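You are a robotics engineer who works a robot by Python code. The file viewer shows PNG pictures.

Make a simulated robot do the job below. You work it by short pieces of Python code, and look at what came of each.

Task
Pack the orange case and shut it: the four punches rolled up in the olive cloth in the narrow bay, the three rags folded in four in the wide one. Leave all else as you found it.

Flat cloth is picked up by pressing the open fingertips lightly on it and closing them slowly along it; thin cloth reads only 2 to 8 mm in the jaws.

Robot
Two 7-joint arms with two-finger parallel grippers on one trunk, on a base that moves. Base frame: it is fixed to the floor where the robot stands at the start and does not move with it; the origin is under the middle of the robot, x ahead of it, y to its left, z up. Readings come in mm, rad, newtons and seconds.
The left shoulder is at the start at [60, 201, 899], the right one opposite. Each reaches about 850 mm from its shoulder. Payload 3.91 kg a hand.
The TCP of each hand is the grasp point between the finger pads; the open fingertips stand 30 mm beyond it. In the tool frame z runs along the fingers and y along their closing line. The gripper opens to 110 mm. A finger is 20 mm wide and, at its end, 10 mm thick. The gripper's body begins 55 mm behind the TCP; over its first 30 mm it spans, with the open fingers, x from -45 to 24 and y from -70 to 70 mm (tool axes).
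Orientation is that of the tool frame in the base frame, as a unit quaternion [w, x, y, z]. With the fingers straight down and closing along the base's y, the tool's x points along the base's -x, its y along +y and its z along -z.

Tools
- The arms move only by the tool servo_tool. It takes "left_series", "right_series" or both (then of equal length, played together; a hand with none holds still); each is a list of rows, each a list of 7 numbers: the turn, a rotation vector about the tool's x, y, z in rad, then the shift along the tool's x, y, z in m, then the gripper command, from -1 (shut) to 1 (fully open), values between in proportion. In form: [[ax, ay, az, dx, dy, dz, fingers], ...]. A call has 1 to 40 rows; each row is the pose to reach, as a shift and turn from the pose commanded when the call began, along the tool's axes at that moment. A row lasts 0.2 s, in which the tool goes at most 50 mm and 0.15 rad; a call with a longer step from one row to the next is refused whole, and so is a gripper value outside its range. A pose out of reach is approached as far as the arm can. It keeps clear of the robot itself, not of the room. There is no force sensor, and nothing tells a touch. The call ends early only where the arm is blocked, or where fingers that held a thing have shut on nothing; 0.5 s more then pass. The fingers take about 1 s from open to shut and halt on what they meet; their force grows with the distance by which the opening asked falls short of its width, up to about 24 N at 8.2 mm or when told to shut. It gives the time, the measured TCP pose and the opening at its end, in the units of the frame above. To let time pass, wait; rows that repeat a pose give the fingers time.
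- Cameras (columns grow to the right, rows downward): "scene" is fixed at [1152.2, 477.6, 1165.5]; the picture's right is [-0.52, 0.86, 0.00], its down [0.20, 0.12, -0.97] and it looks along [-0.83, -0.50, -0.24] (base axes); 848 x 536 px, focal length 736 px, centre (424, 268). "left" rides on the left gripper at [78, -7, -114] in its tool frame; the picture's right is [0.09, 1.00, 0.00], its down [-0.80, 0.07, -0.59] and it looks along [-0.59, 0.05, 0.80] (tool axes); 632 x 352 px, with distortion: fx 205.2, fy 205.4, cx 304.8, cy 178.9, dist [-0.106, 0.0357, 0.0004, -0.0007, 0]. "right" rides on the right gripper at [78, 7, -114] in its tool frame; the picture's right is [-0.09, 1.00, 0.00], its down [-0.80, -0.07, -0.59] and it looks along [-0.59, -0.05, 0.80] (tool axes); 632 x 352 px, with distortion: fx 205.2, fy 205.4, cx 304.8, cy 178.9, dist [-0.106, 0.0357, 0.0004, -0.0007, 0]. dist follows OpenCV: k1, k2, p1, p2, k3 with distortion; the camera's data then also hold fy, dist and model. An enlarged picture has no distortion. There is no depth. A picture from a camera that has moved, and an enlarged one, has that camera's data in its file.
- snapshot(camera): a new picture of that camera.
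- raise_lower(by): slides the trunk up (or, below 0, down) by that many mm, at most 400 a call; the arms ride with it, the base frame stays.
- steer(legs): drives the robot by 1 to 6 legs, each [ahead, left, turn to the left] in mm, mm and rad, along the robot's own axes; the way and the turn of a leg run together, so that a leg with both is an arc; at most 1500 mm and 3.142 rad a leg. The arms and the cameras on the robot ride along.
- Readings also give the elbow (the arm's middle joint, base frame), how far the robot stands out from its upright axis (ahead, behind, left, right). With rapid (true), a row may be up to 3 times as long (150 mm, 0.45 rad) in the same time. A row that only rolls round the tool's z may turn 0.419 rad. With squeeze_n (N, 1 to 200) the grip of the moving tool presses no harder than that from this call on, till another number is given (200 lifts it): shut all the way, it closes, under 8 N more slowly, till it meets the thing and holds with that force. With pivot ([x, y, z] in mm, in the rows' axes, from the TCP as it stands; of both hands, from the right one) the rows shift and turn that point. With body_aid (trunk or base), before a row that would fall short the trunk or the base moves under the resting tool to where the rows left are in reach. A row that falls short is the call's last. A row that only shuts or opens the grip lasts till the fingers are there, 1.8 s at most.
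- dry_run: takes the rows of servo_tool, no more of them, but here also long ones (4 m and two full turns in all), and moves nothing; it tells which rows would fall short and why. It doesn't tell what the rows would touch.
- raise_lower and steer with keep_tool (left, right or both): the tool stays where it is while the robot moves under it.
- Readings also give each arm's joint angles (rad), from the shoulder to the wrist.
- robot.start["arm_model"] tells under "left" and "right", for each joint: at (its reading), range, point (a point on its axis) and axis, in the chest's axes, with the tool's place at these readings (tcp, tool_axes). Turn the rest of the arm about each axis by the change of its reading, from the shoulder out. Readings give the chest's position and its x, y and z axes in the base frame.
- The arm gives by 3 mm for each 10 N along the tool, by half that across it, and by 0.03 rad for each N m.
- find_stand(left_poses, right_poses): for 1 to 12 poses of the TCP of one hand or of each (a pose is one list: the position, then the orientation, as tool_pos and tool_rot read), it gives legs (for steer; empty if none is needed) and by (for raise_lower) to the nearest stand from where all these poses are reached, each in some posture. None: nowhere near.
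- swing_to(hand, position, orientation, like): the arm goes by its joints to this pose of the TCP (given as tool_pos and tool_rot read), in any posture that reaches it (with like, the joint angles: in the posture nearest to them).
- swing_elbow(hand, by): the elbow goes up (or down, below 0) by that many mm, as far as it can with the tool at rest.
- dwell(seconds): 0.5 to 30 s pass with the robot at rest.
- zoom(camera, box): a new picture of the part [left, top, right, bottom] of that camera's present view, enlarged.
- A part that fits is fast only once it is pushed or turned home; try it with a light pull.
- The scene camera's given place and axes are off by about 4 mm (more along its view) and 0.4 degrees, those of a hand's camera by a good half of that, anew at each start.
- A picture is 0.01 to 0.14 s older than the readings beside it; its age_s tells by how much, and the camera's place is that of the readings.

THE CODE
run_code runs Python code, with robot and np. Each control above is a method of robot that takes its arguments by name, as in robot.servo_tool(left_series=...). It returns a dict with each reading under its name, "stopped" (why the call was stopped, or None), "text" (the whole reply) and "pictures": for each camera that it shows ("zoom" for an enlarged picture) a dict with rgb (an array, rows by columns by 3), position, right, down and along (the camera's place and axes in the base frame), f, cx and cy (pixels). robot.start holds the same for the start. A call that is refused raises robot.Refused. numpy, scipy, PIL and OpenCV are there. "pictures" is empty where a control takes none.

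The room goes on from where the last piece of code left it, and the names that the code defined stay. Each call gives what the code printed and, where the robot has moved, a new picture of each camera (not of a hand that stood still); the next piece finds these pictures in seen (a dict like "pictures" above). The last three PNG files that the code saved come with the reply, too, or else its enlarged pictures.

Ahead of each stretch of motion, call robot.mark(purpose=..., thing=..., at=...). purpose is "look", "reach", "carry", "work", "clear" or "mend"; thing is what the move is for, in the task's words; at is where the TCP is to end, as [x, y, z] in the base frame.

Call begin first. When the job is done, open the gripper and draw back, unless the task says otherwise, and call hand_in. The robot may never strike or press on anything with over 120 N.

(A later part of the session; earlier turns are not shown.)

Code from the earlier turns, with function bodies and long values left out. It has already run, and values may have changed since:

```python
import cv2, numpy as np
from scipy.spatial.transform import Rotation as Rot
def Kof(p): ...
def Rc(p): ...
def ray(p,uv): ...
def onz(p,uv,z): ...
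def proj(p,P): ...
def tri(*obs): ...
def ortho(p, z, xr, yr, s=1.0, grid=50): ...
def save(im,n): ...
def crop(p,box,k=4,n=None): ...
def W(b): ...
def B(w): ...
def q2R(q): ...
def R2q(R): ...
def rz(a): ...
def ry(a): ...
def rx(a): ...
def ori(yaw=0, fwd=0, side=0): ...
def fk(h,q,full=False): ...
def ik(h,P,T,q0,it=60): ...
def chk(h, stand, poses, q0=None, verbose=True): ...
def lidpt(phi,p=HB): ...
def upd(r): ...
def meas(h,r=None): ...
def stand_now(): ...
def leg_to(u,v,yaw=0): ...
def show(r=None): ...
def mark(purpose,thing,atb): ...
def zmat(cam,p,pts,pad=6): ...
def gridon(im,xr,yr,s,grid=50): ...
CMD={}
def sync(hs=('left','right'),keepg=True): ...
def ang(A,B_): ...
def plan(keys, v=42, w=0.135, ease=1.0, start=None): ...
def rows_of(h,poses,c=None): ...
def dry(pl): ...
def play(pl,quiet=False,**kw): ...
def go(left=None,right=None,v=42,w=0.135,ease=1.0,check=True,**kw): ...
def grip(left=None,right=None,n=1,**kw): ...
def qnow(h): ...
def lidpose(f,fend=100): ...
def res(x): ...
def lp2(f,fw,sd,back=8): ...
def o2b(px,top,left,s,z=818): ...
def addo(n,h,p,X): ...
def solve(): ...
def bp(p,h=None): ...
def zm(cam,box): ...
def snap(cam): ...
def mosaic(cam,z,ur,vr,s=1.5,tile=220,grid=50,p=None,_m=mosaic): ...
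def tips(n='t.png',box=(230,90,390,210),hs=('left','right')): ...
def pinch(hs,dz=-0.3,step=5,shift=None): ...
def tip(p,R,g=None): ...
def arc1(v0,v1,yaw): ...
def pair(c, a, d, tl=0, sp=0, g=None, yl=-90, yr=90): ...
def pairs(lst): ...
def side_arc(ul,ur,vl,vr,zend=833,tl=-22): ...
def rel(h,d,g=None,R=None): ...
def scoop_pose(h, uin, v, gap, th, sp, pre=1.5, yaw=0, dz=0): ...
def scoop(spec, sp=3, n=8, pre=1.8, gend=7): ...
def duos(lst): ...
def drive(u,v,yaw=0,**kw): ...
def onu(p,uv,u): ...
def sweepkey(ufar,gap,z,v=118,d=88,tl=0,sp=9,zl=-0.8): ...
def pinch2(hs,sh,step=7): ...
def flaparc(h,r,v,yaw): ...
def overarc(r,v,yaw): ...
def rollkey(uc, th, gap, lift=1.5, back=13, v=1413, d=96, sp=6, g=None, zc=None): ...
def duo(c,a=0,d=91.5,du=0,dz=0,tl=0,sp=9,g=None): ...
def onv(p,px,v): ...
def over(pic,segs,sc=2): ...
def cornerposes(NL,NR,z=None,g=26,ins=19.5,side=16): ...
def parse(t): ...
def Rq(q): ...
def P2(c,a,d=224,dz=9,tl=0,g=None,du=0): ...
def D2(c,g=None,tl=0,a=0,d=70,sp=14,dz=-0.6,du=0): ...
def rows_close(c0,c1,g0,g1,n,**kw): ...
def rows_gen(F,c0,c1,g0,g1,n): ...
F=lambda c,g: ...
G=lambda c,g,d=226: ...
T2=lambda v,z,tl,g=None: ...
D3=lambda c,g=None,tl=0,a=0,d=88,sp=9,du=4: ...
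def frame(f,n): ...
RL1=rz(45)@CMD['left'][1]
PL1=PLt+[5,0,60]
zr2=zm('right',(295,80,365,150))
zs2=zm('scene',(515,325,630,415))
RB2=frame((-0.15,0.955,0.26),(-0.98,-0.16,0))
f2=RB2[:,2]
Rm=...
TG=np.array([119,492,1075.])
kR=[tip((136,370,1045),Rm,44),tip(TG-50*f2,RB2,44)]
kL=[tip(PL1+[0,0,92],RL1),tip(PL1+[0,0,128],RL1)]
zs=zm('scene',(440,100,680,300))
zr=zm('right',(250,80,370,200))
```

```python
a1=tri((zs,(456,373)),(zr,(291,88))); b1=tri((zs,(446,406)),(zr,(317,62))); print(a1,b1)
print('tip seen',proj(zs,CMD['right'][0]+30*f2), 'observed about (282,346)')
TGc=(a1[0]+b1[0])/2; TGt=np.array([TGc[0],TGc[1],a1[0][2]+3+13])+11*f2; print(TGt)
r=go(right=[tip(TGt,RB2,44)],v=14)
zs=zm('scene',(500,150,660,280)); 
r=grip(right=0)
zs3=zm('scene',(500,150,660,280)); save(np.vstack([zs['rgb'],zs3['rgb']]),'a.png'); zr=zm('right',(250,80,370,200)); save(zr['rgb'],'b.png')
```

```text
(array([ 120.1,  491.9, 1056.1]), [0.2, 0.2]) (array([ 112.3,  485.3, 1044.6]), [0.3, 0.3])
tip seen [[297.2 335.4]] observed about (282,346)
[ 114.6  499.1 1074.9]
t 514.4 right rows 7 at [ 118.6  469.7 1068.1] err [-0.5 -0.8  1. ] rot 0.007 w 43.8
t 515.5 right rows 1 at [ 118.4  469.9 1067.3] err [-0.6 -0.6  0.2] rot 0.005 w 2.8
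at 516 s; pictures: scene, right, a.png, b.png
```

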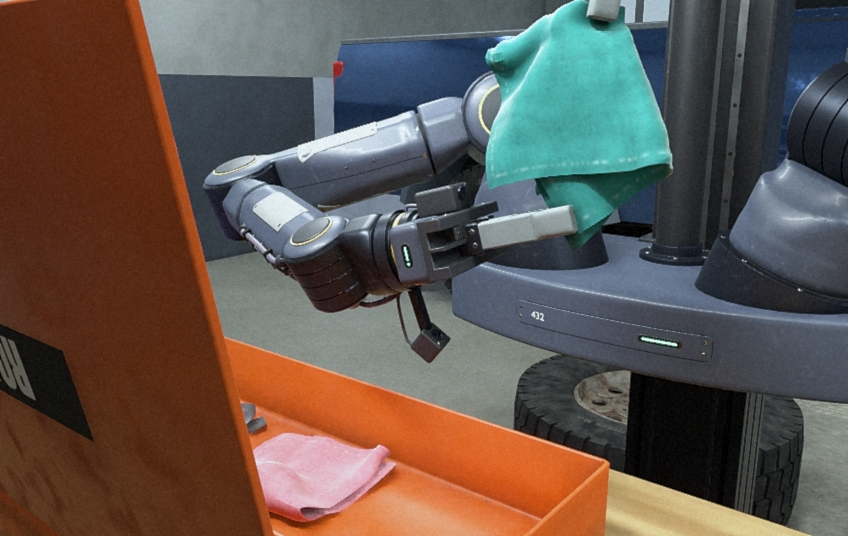

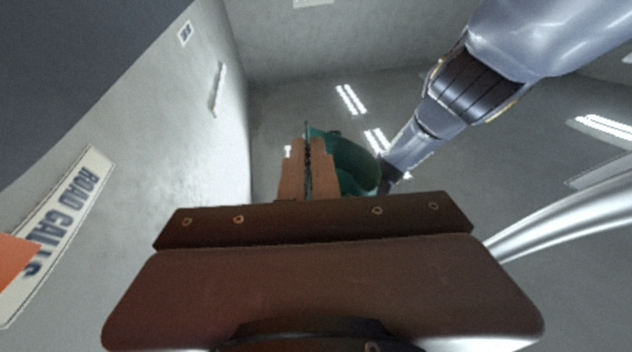

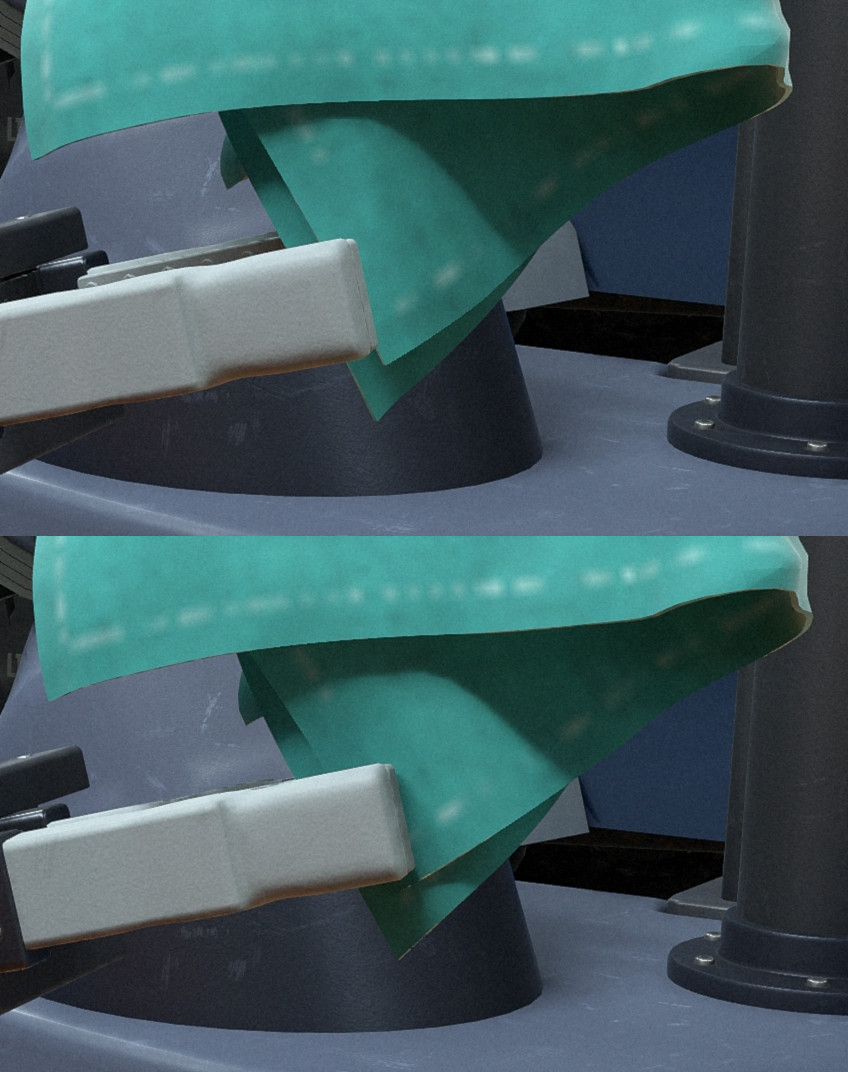

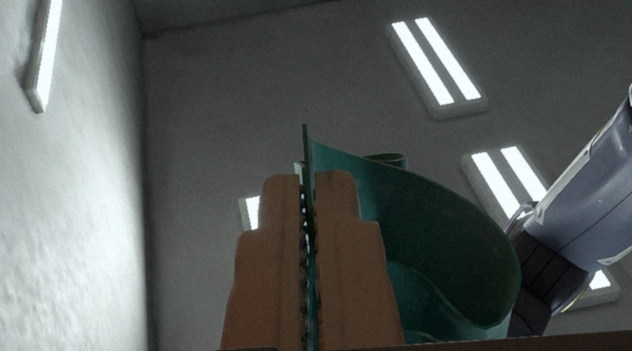

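```python
def sl(Ra,Rb,t): return (Rot.from_matrix(Ra)*Rot.from_rotvec(t*(Rot.from_matrix(Ra).inv()*Rot.from_matrix(Rb)).as_rotvec())).as_matrix()
RR3=ori(90,0,22); RL3=ori(-80,0,-20)
kR=[tip((120,482,1100),sl(RB2,RR3,0.22)),tip((126,456,1160),sl(RB2,RR3,0.62)),tip((130,440,1215),RR3)]
kL=[tip((98,560,1215),sl(RL1,RL3,0.3)),tip((110,594,1208),sl(RL1,RL3,0.7)),tip((122,590,1180),RL3)]
chk('right',stand_now(),[x[:2] for x in kR],qnow('right')); chk('left',stand_now(),[x[:2] for x in kL],qnow('left'))
mark('mend','teal rag',(130,429,1243))
r=go(left=kL,right=kR,v=22)
zs=zm('scene',(450,0,800,330)); save(zs['rgb'],'a.png')
```

```text
[ 124.  452. 1102.] err 0.0 0.000 margin 0.65 0.86 1.24 1.23 2.01 0.10 0.61 -1.70 elbow [   6.  -25. 1155.]
[ 128.  432. 1178.] err 0.0 0.000 margin 0.76 0.65 0.53 1.16 1.89 0.10 0.84 -1.26 elbow [ -65.   45. 1372.]
[ 130.  429. 1243.] err 0.0 0.000 margin 0.69 0.10 0.37 0.87 1.57 -0.26 1.31 -0.77 elbow [ -81.  122. 1425.]
[  96.  566. 1244.] err 0.0 0.000 margin 0.62 -0.34 0.02 0.12 1.74 -0.16 1.39 -0.48 elbow [-192.  759. 1451.]
[ 109.  603. 1237.] err 0.0 0.000 margin 0.62 -0.24 0.01 0.03 1.72 -0.06 1.39 -0.92 elbow [-194.  760. 1451.]
[ 122.  600. 1208.] err 0.0 0.000 margin 0.68 -0.20 0.07 0.00 1.74 -0.00 1.32 -1.19 elbow [-174.  756. 1451.]
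t 520.3 left rows 14 at [ 121.1  599.8 1208.7] err [-0.9 -0.5  0.5] rot 0.004 w 3.1
t 520.3 right rows 14 at [ 128.9  428.3 1242.8] err [-1.1 -0.4 -0. ] rot 0.005 w 2.8
at 520 s; pictures: scene, right, left, a.png
```

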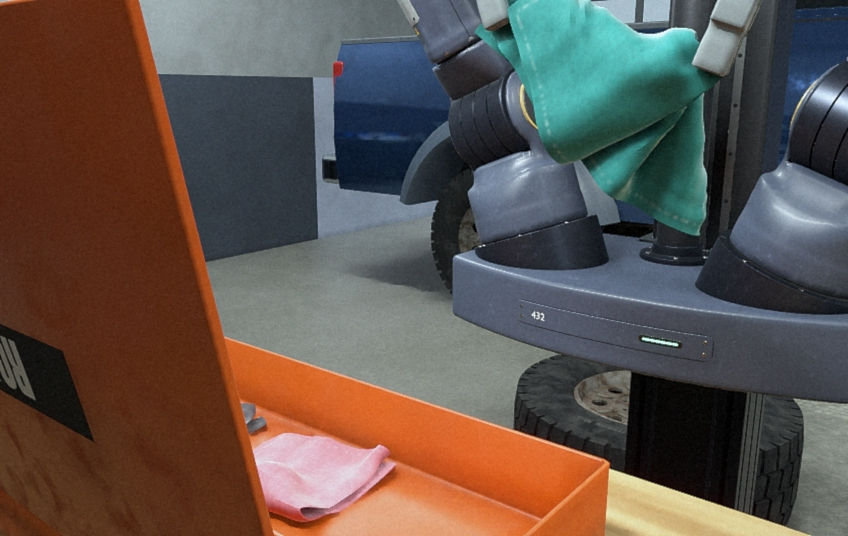

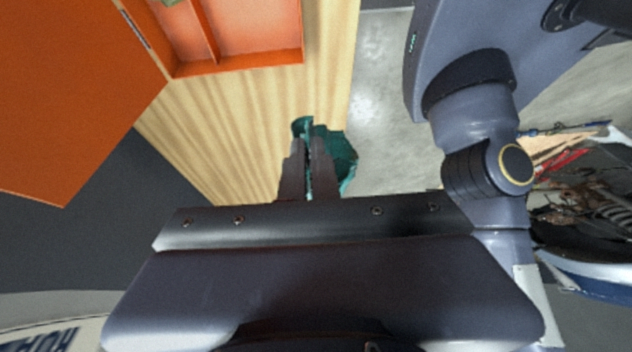

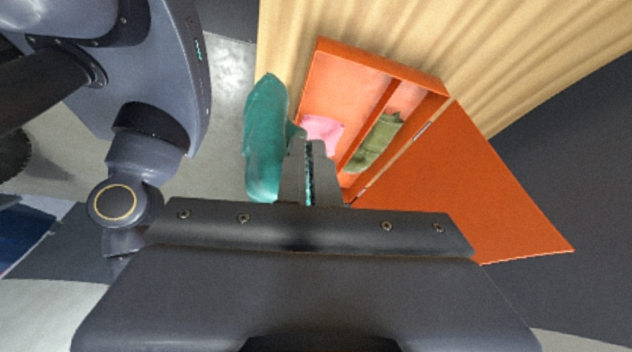

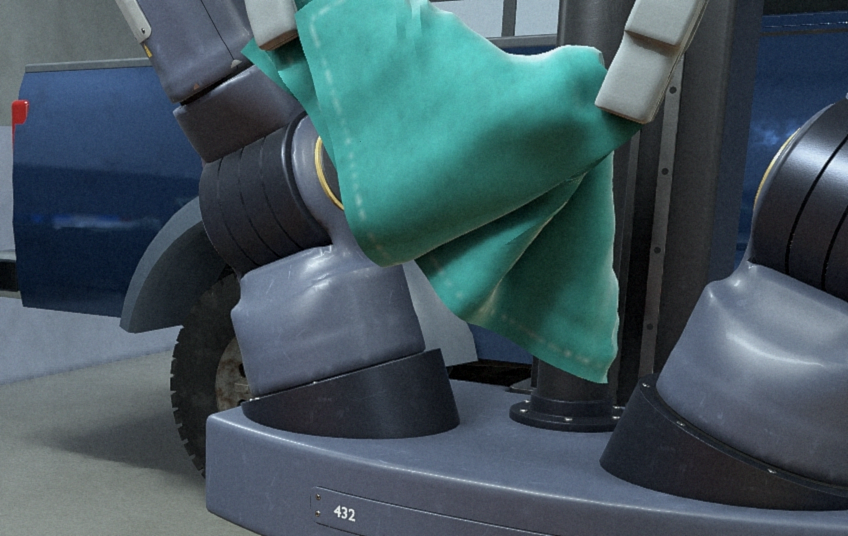

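```python
r=go(left=[tip((124,568,1125),ori(-85,0,-32))],v=20)
r=go(left=[tip((124,572,1122),ori(-85,0,-32),40),tip((124,620,1135),ori(-88,0,-42),50)],v=[3,22],ease=0.5)
zs=zm('scene',(380,0,700,440)); save(zs['rgb'],'a.png'); tips(box=(230,40,400,200))
```

```text
t 521.9 left rows 6 at [ 123.5  583.4 1151.1] err [-0.5 -0.5  0.7] rot 0.006 w 3.1
t 524.3 left rows 6 at [ 123.   639.2 1157.1] err [-1.  -0.9 -0.2] rot 0.004 w 48.8
at 525 s; pictures: scene, left, a.png, t.png
```

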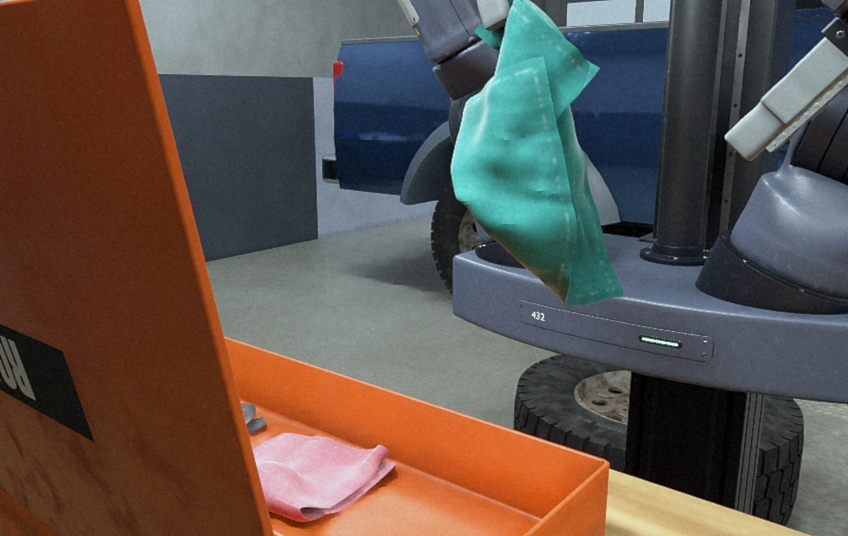

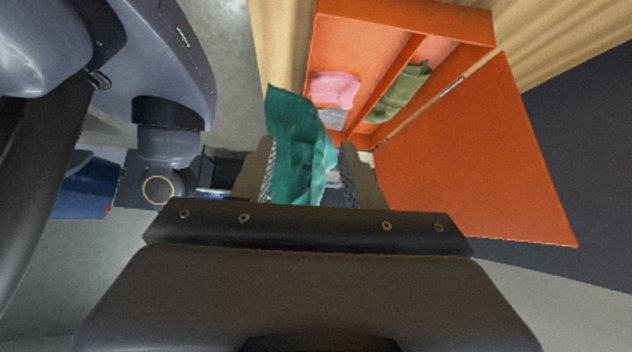

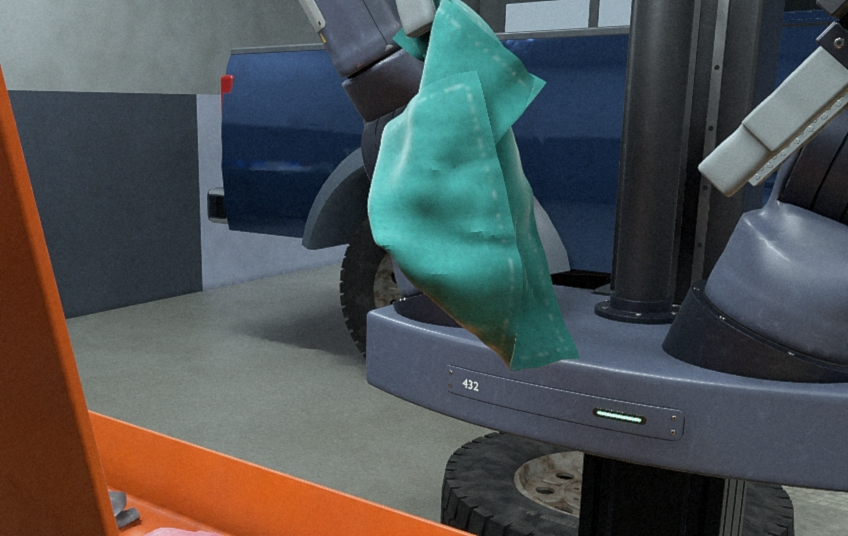

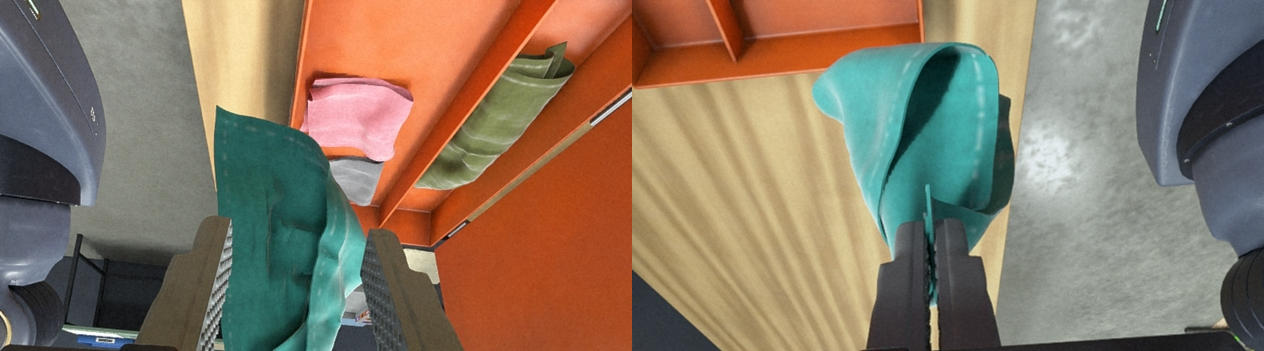

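```python
for u in (100,125,150): print(u,np.round(onu(zs,[(545,82),(478,72),(512,368),(578,357),(372,235)],u),0).tolist())
E0=onu(zs,[(545,82)],120)[0]+[0,0,3.5]
RLg=ori(-90,0,-48); fL=RLg[:,2]
mark('mend','teal rag',E0-15*fL)
r=go(left=[tip((122,590,1190),RLg,50),tip(E0-48*fL,RLg,50)],v=22)
zs=zm('scene',(490,0,690,170)); save(zs['rgb'],'a.png'); zl=zm('left',(235,60,385,205)); save(zl['rgb'],'b.png')
```

```text
100 [[100.0, 497.0, 1180.0], [100.0, 452.0, 1186.0], [100.0, 485.0, 1001.0], [100.0, 529.0, 1016.0], [100.0, 372.0, 1078.0]]
125 [[125.0, 509.0, 1179.0], [125.0, 466.0, 1185.0], [125.0, 497.0, 1009.0], [125.0, 539.0, 1024.0], [125.0, 390.0, 1082.0]]
150 [[150.0, 520.0, 1178.0], [150.0, 480.0, 1184.0], [150.0, 510.0, 1017.0], [150.0, 549.0, 1031.0], [150.0, 408.0, 1087.0]]
t 527.5 left rows 8 at [ 119.3  562.9 1235.4] err [-0.7 -1.4  0.5] rot 0.002 w 48.8
at 528 s; pictures: scene, left, a.png, b.png
```

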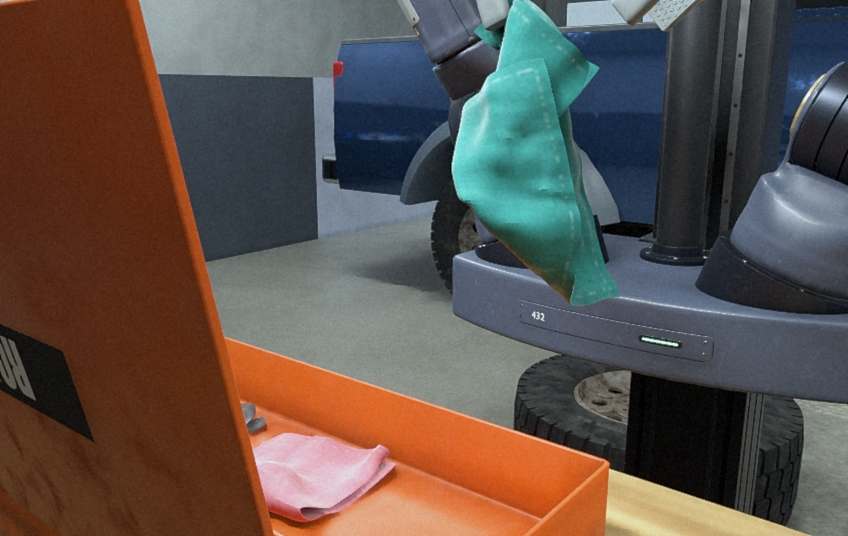

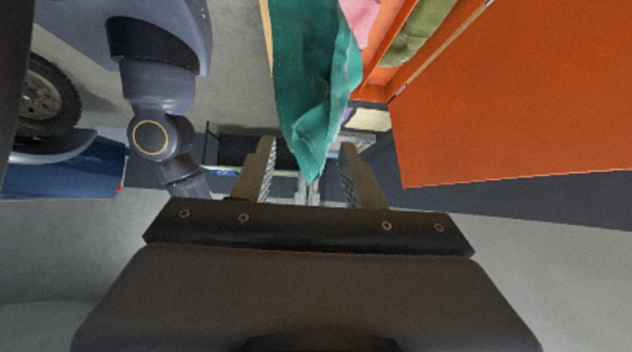

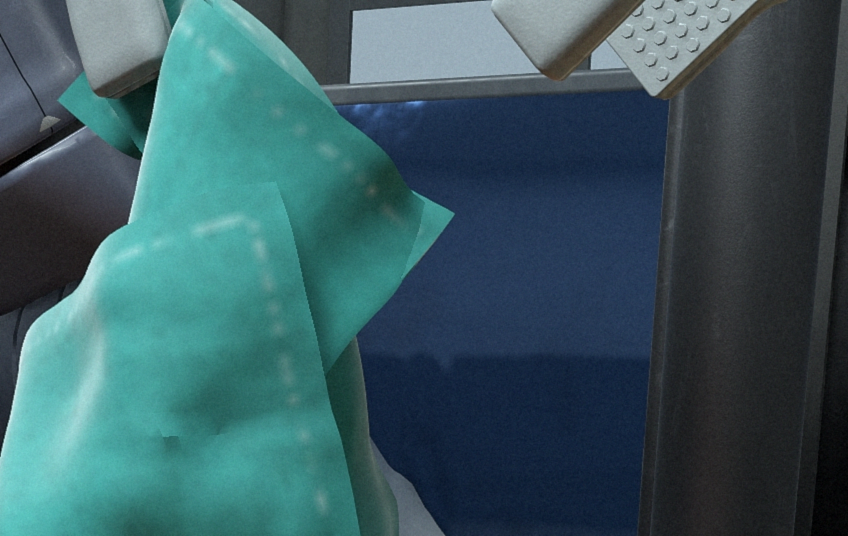

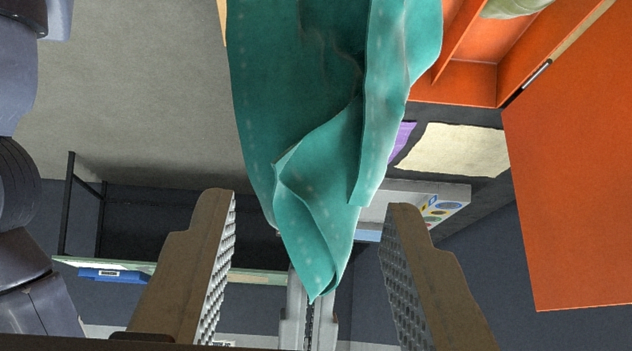

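```python
E,e=tri((zs,(454,213)),(zl,(273,165))); print(E,e)
print('ridge pt',tri((zs,(330,368)),(zl,(345,105))),'A',tri((zs,(278,182)),(zl,(350,204))))
zl2=zm('left',(275,95,345,175)); save(zl2['rgb'],'b.png')
```

```text
[ 105.2  498.8 1180.9] [1.6, 1.6]
ridge pt (array([ 136.4,  486.3, 1146. ]), [0.4, 0.4]) A (array([ 142.7,  474.4, 1187.7]), [2.2, 2.2])
at 528 s; pictures: b.png
```

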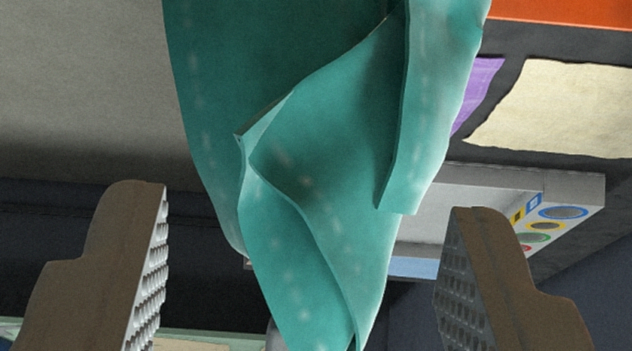

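```python
RLg2=rz(30)@ori(-90,0,-50); fL=RLg2[:,2]; TE=np.array([114.5,485.5,1175.])
r=go(left=[tip(TE-38*fL,RLg2,40),tip(TE,RLg2,40)],v=[20,12])
z0=zm('left',(255,95,365,200)); s0=zm('scene',(520,0,680,150))
r=grip(left=0)
save(np.hstack([z0['rgb'],zm('left',(255,95,365,200))['rgb']]),'b.png'); save(np.vstack([s0['rgb'],zm('scene',(520,0,680,150))['rgb']]),'a.png')
```

```text
t 529.9 left rows 10 at [ 101.8  504.8 1194.5] err [-1.2 -0.6  0.2] rot 0.004 w 40.7
t 530.9 left rows 1 at [ 102.4  504.4 1193.9] err [-0.6 -1.  -0.4] rot 0.004 w 3.0
at 532 s; pictures: scene, left, b.png, a.png
```

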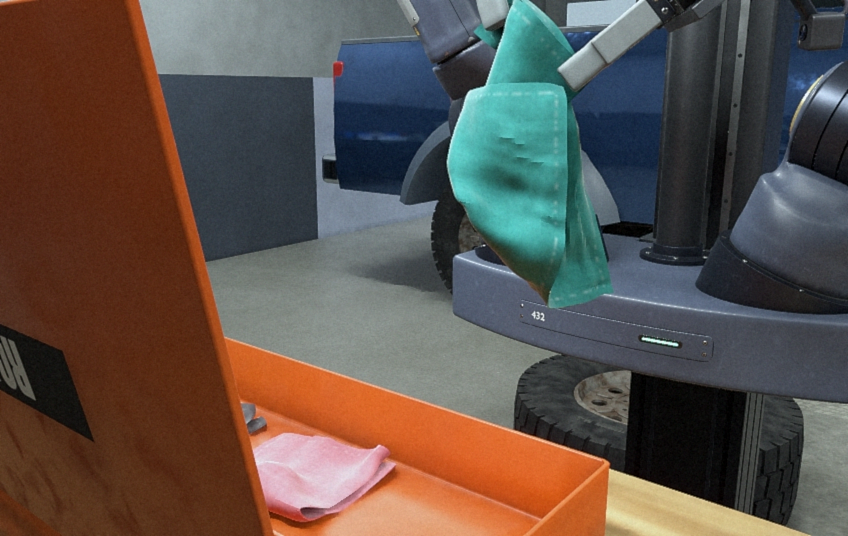

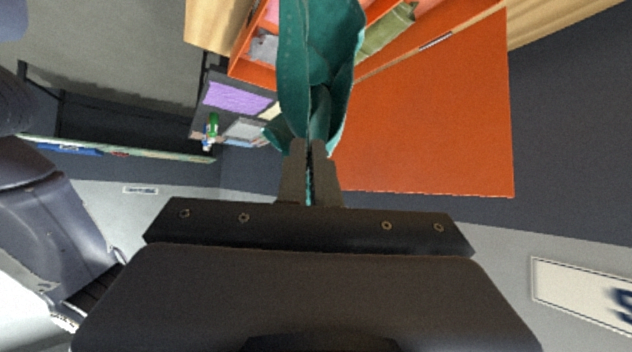

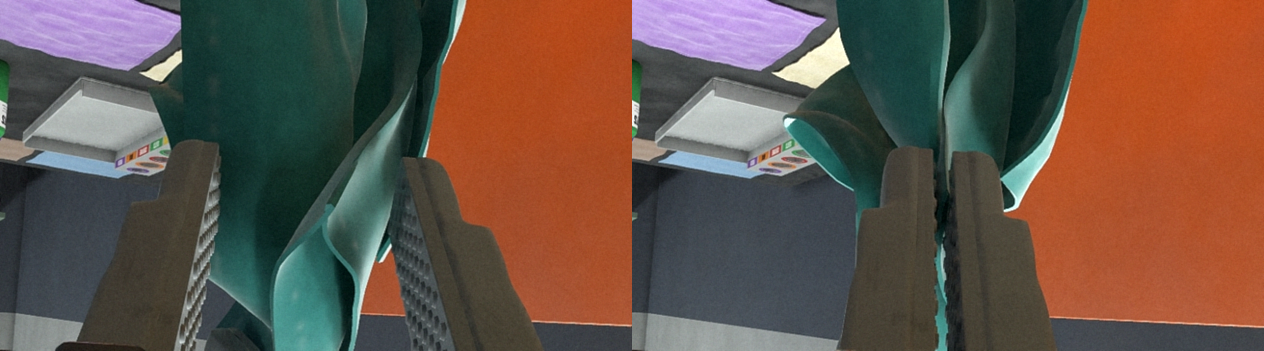

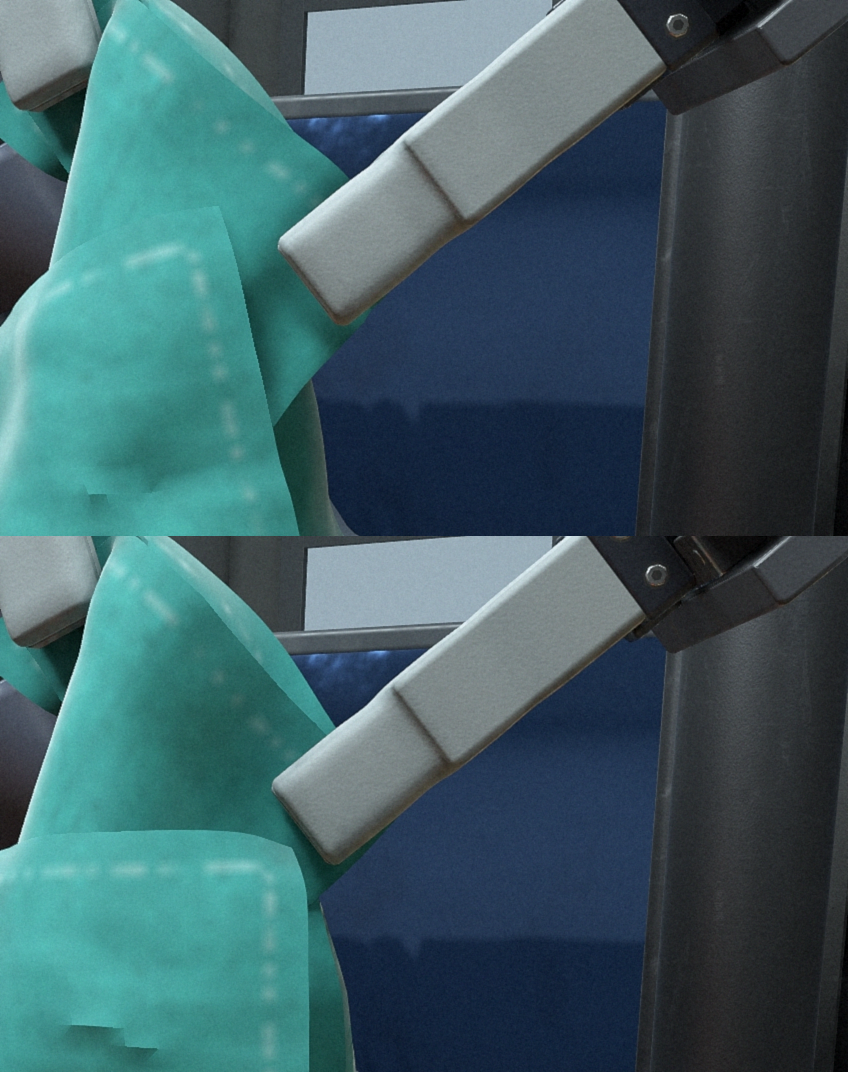

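```python
mark('work','teal rag',(125,535,1235))
r=go(left=[tip((116,505,1190),rz(20)@ori(-90,0,-38)),tip((122,528,1205),rz(8)@ori(-90,0,-22))],v=14)
save(np.hstack([zm('left',(235,30,385,190))['rgb'],zm('right',(235,30,385,190))['rgb']]),'b.png'); save(zm('scene',(400,0,720,400))['rgb'],'a.png')
```

```text
t 533.7 left rows 7 at [ 120.   533.4 1234.2] err [-0.4 -5.7  1.4] rot 0.019 w 2.9
at 534 s; pictures: scene, right, left, b.png, a.png
```

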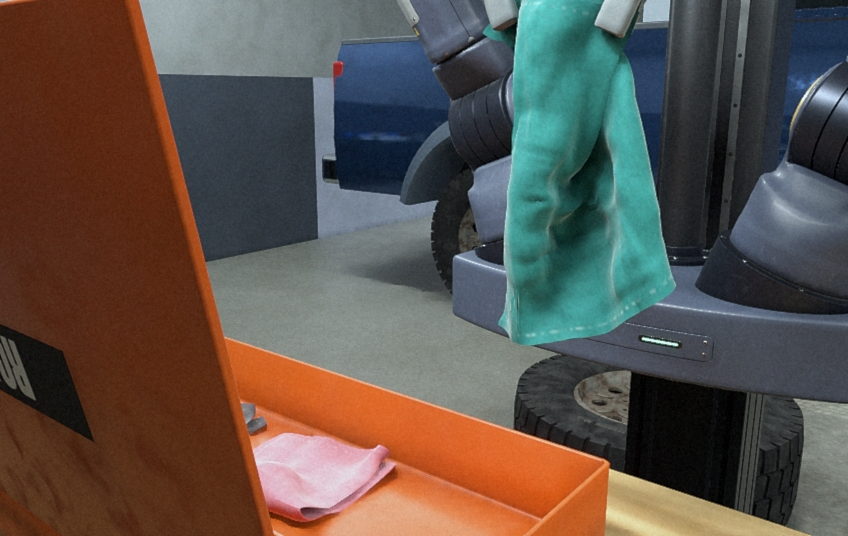

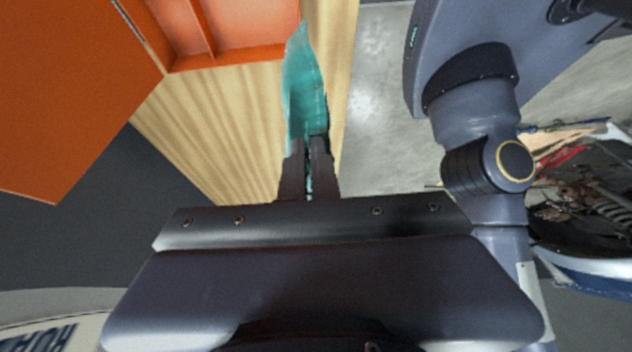

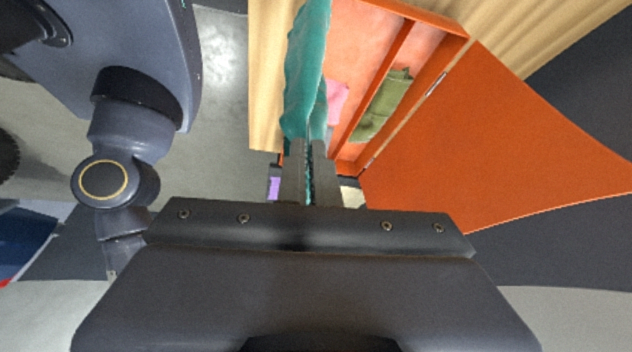

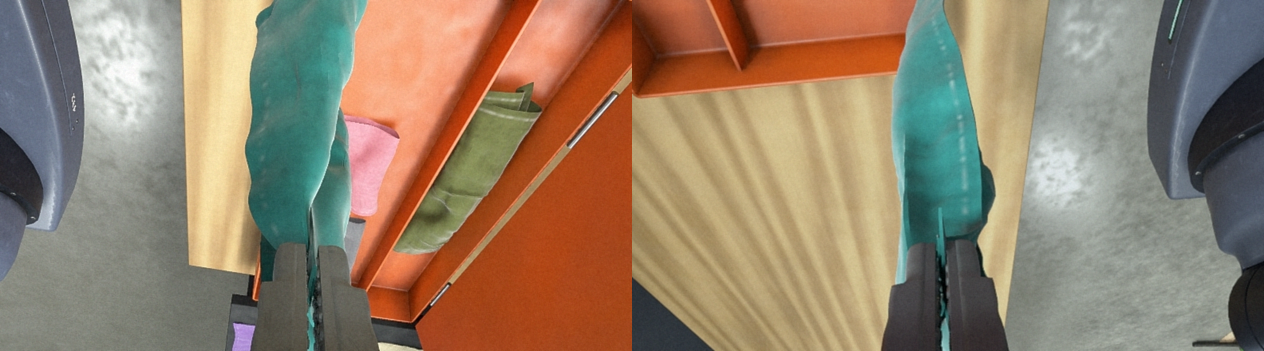

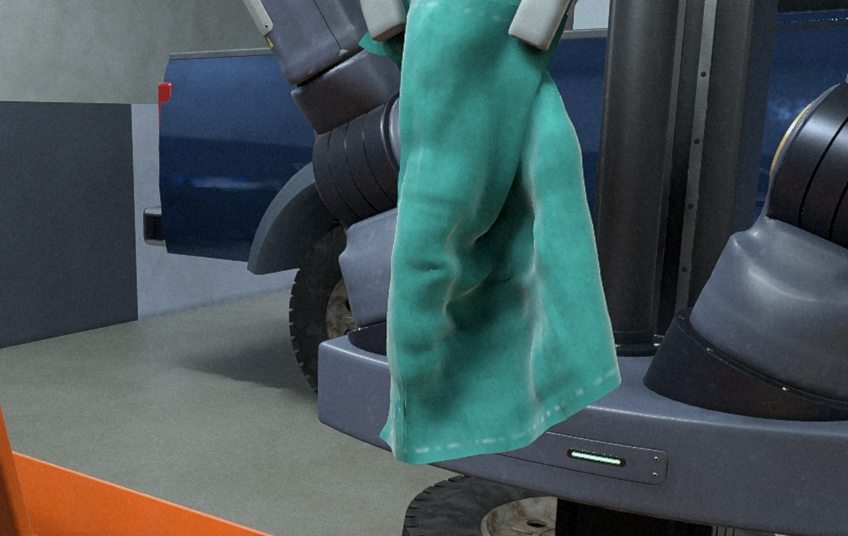

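```python
mark('mend','teal rag',(118,590,1215))
r=go(left=[tip((121,508,1196),rz(8)@ori(-90,0,-30))],v=12,check=False)
r=go(left=[tip((121,510,1197),rz(8)@ori(-90,0,-30),36),tip((118,556,1212),rz(4)@ori(-90,0,-48),46)],v=[2,18],ease=0.5)
zs=zm('scene',(400,0,720,400)); save(zs['rgb'],'a.png'); zl=zm('left',(215,0,405,205)); zr=zm('right',(235,30,385,190)); save(np.hstack([zl['rgb'],zr['rgb']]),'b.png')
```

```text
t 535.9 left rows 4 at [ 117.9  522.2 1221.9] err [-1.  -0.7 -0.1] rot 0.003 w 2.9
t 538.2 left rows 6 at [ 115.8  577.3 1232.8] err [-0.7 -1.   0.7] rot 0.002 w 44.9
at 539 s; pictures: scene, right, left, a.png, b.png
```

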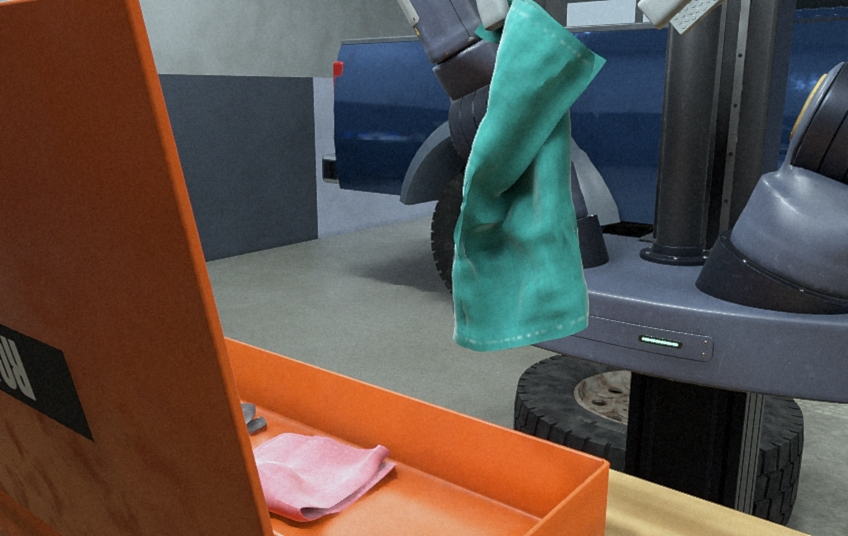

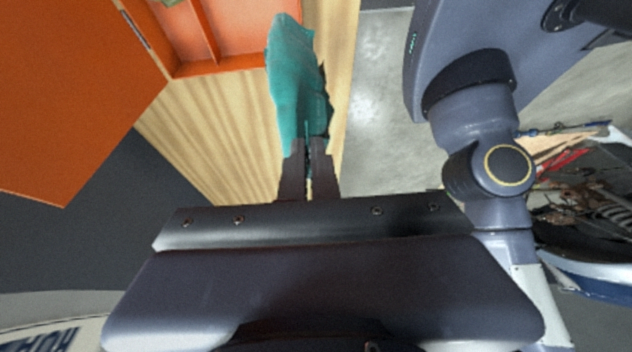

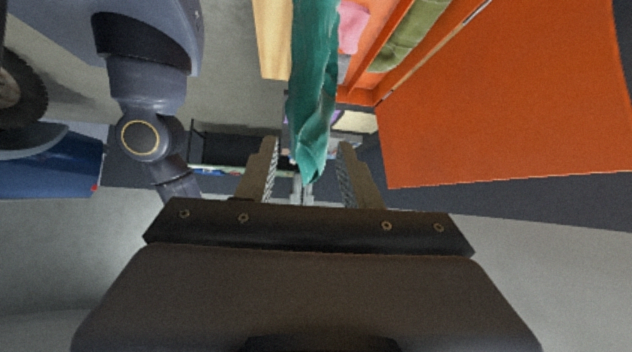

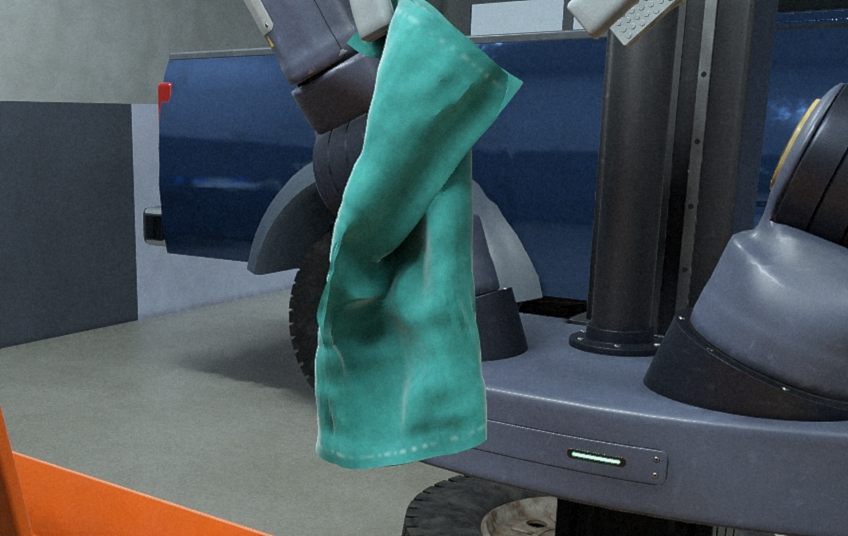

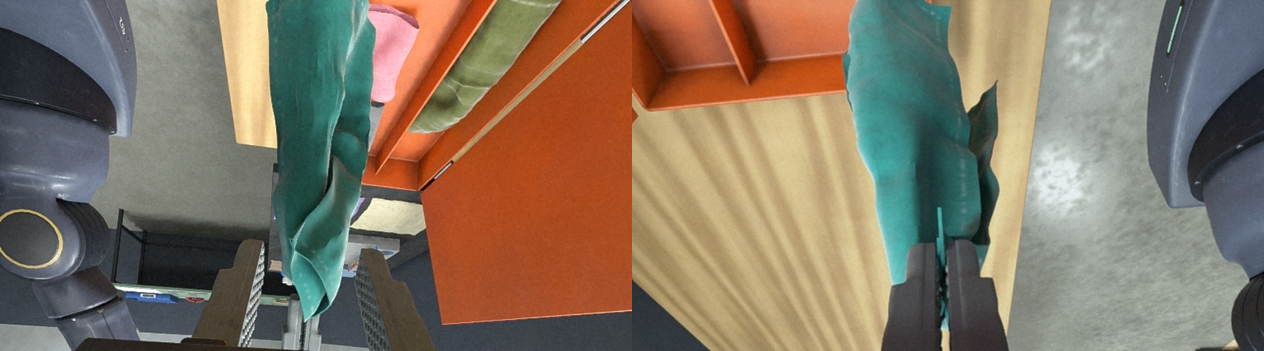

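```python
zl2=zm('left',(275,110,345,190)); zs2=zm('scene',(520,10,640,130)); save(zl2['rgb'],'b.png'); save(zs2['rgb'],'a.png')
print(tri((zs,(522,82)),(zl,(290,237))), tri((zs,(378,262)),(zl,(362,135))), tri((zs,(470,165)),(zl,(328,195))))
```

```text
(array([ 109.4,  504.7, 1184.8]), [1.3, 1.3]) (array([ 166.4,  459. , 1085.5]), [6.3, 6.3]) (array([ 135.1,  489. , 1144.1]), [3.2, 3.2])
at 542 s; pictures: b.png, a.png
```

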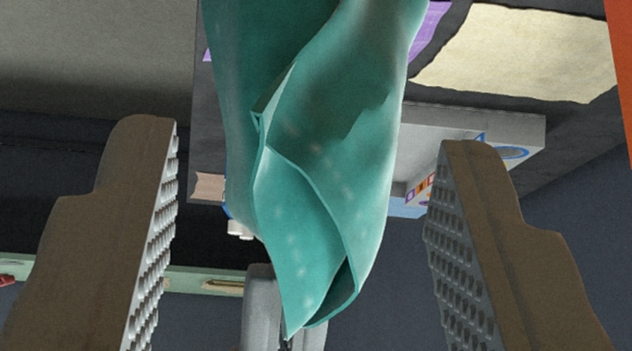

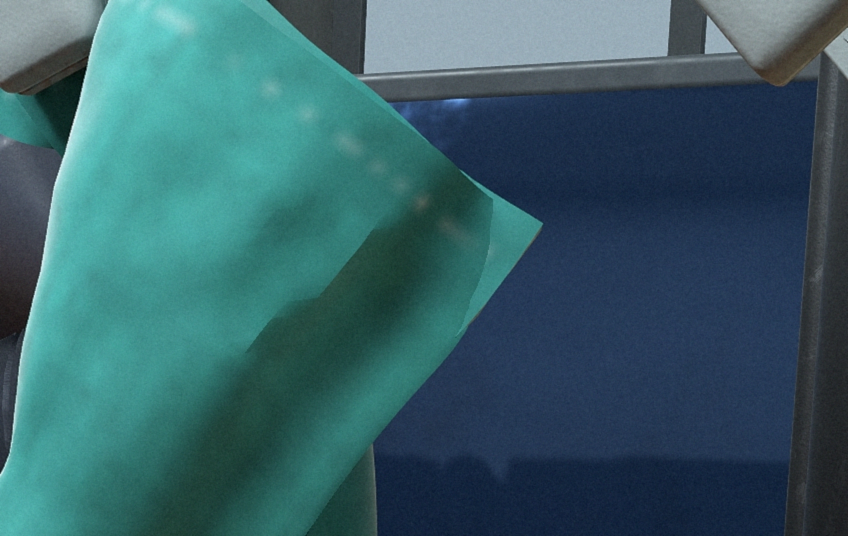

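```python
RLg2=rz(20)@ori(-90,0,-42); fL=RLg2[:,2]; TE=np.array([114.3,491.5,1180.])
mark('reach','teal rag',TE-30*fL)
r=go(left=[tip(TE-32*fL,RLg2,28),tip(TE,RLg2,26)],v=[20,12])
z0=zm('left',(255,95,365,200))
r=grip(left=0)
save(np.hstack([z0['rgb'],zm('left',(255,95,365,200))['rgb']]),'b.png'); save(zm('scene',(500,0,700,180))['rgb'],'a.png')
```

```text
t 543.8 left rows 8 at [ 106.3  509.3 1202.5] err [-1.1 -1.   0.2] rot 0.004 w 25.0
t 544.8 left rows 1 at [ 106.7  509.3 1202.4] err [-0.7 -1.1  0.1] rot 0.005 w 2.3
at 545 s; pictures: scene, left, b.png, a.png
```

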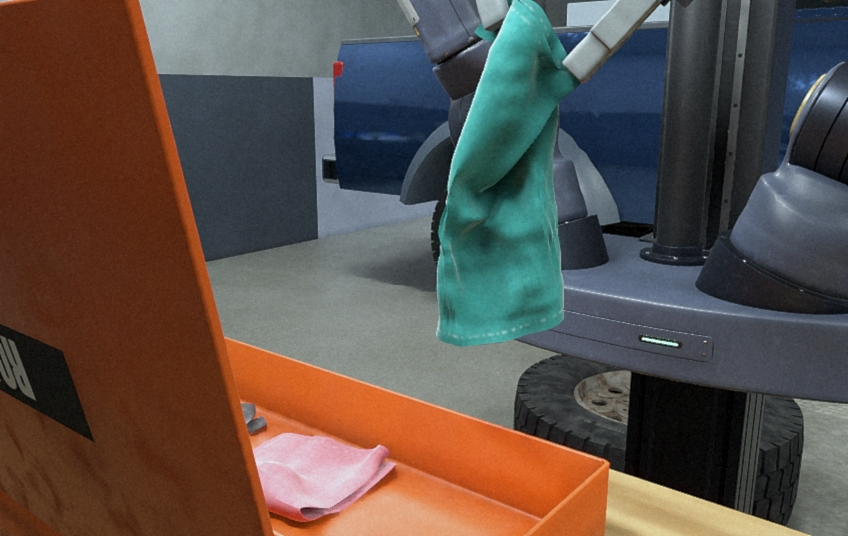

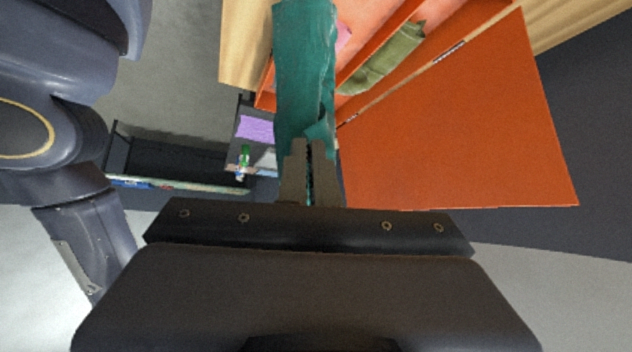

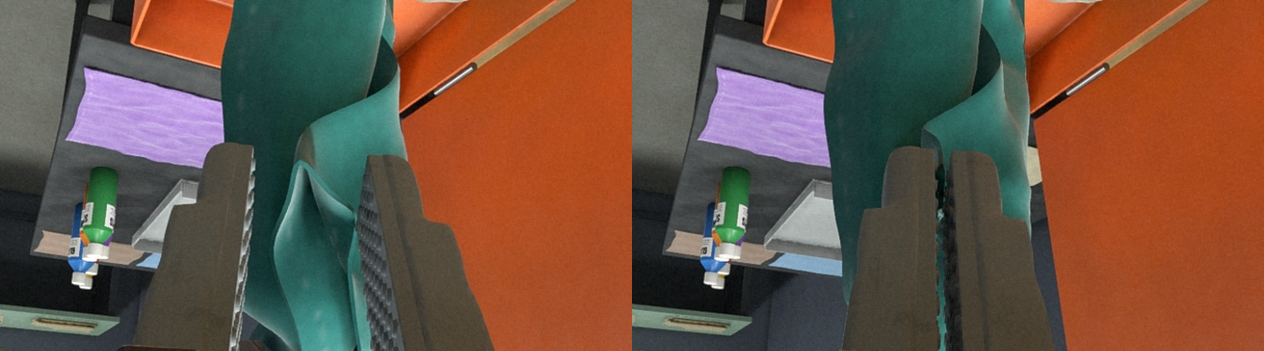

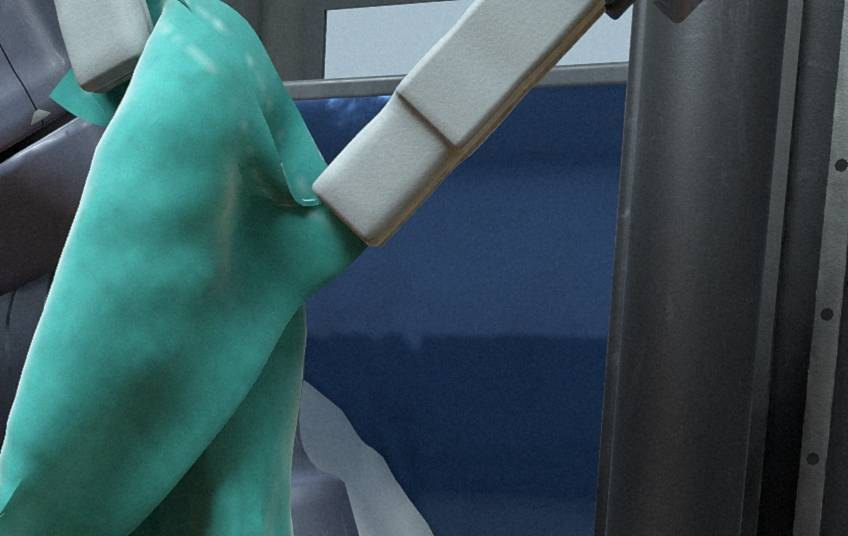

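```python
mark('work','teal rag',(130,500,1200))
r=go(left=[tip((121,498,1180),rz(10)@ori(-90,0,-32)),tip((129,500,1178),ori(-90,0,-22))],right=[tip((130,430,1198),ori(90,0,14)),tip((130,420,1178),ori(90,0,4))],v=12)
save(np.hstack([zm('left',(235,10,385,190))['rgb'],zm('right',(235,10,385,190))['rgb']]),'b.png'); zs=zm('scene',(380,10,700,450)); save(zs['rgb'],'a.png')
```

```text
t 547.4 left rows 6 at [ 128.6  510.1 1206.4] err [-0.4 -1.1  0.6] rot 0.004 w 2.4
t 547.4 right rows 6 at [ 129.   416.9 1207.9] err [-1.  -1.1 -0. ] rot 0.004 w 2.8
at 548 s; pictures: scene, right, left, b.png, a.png
```

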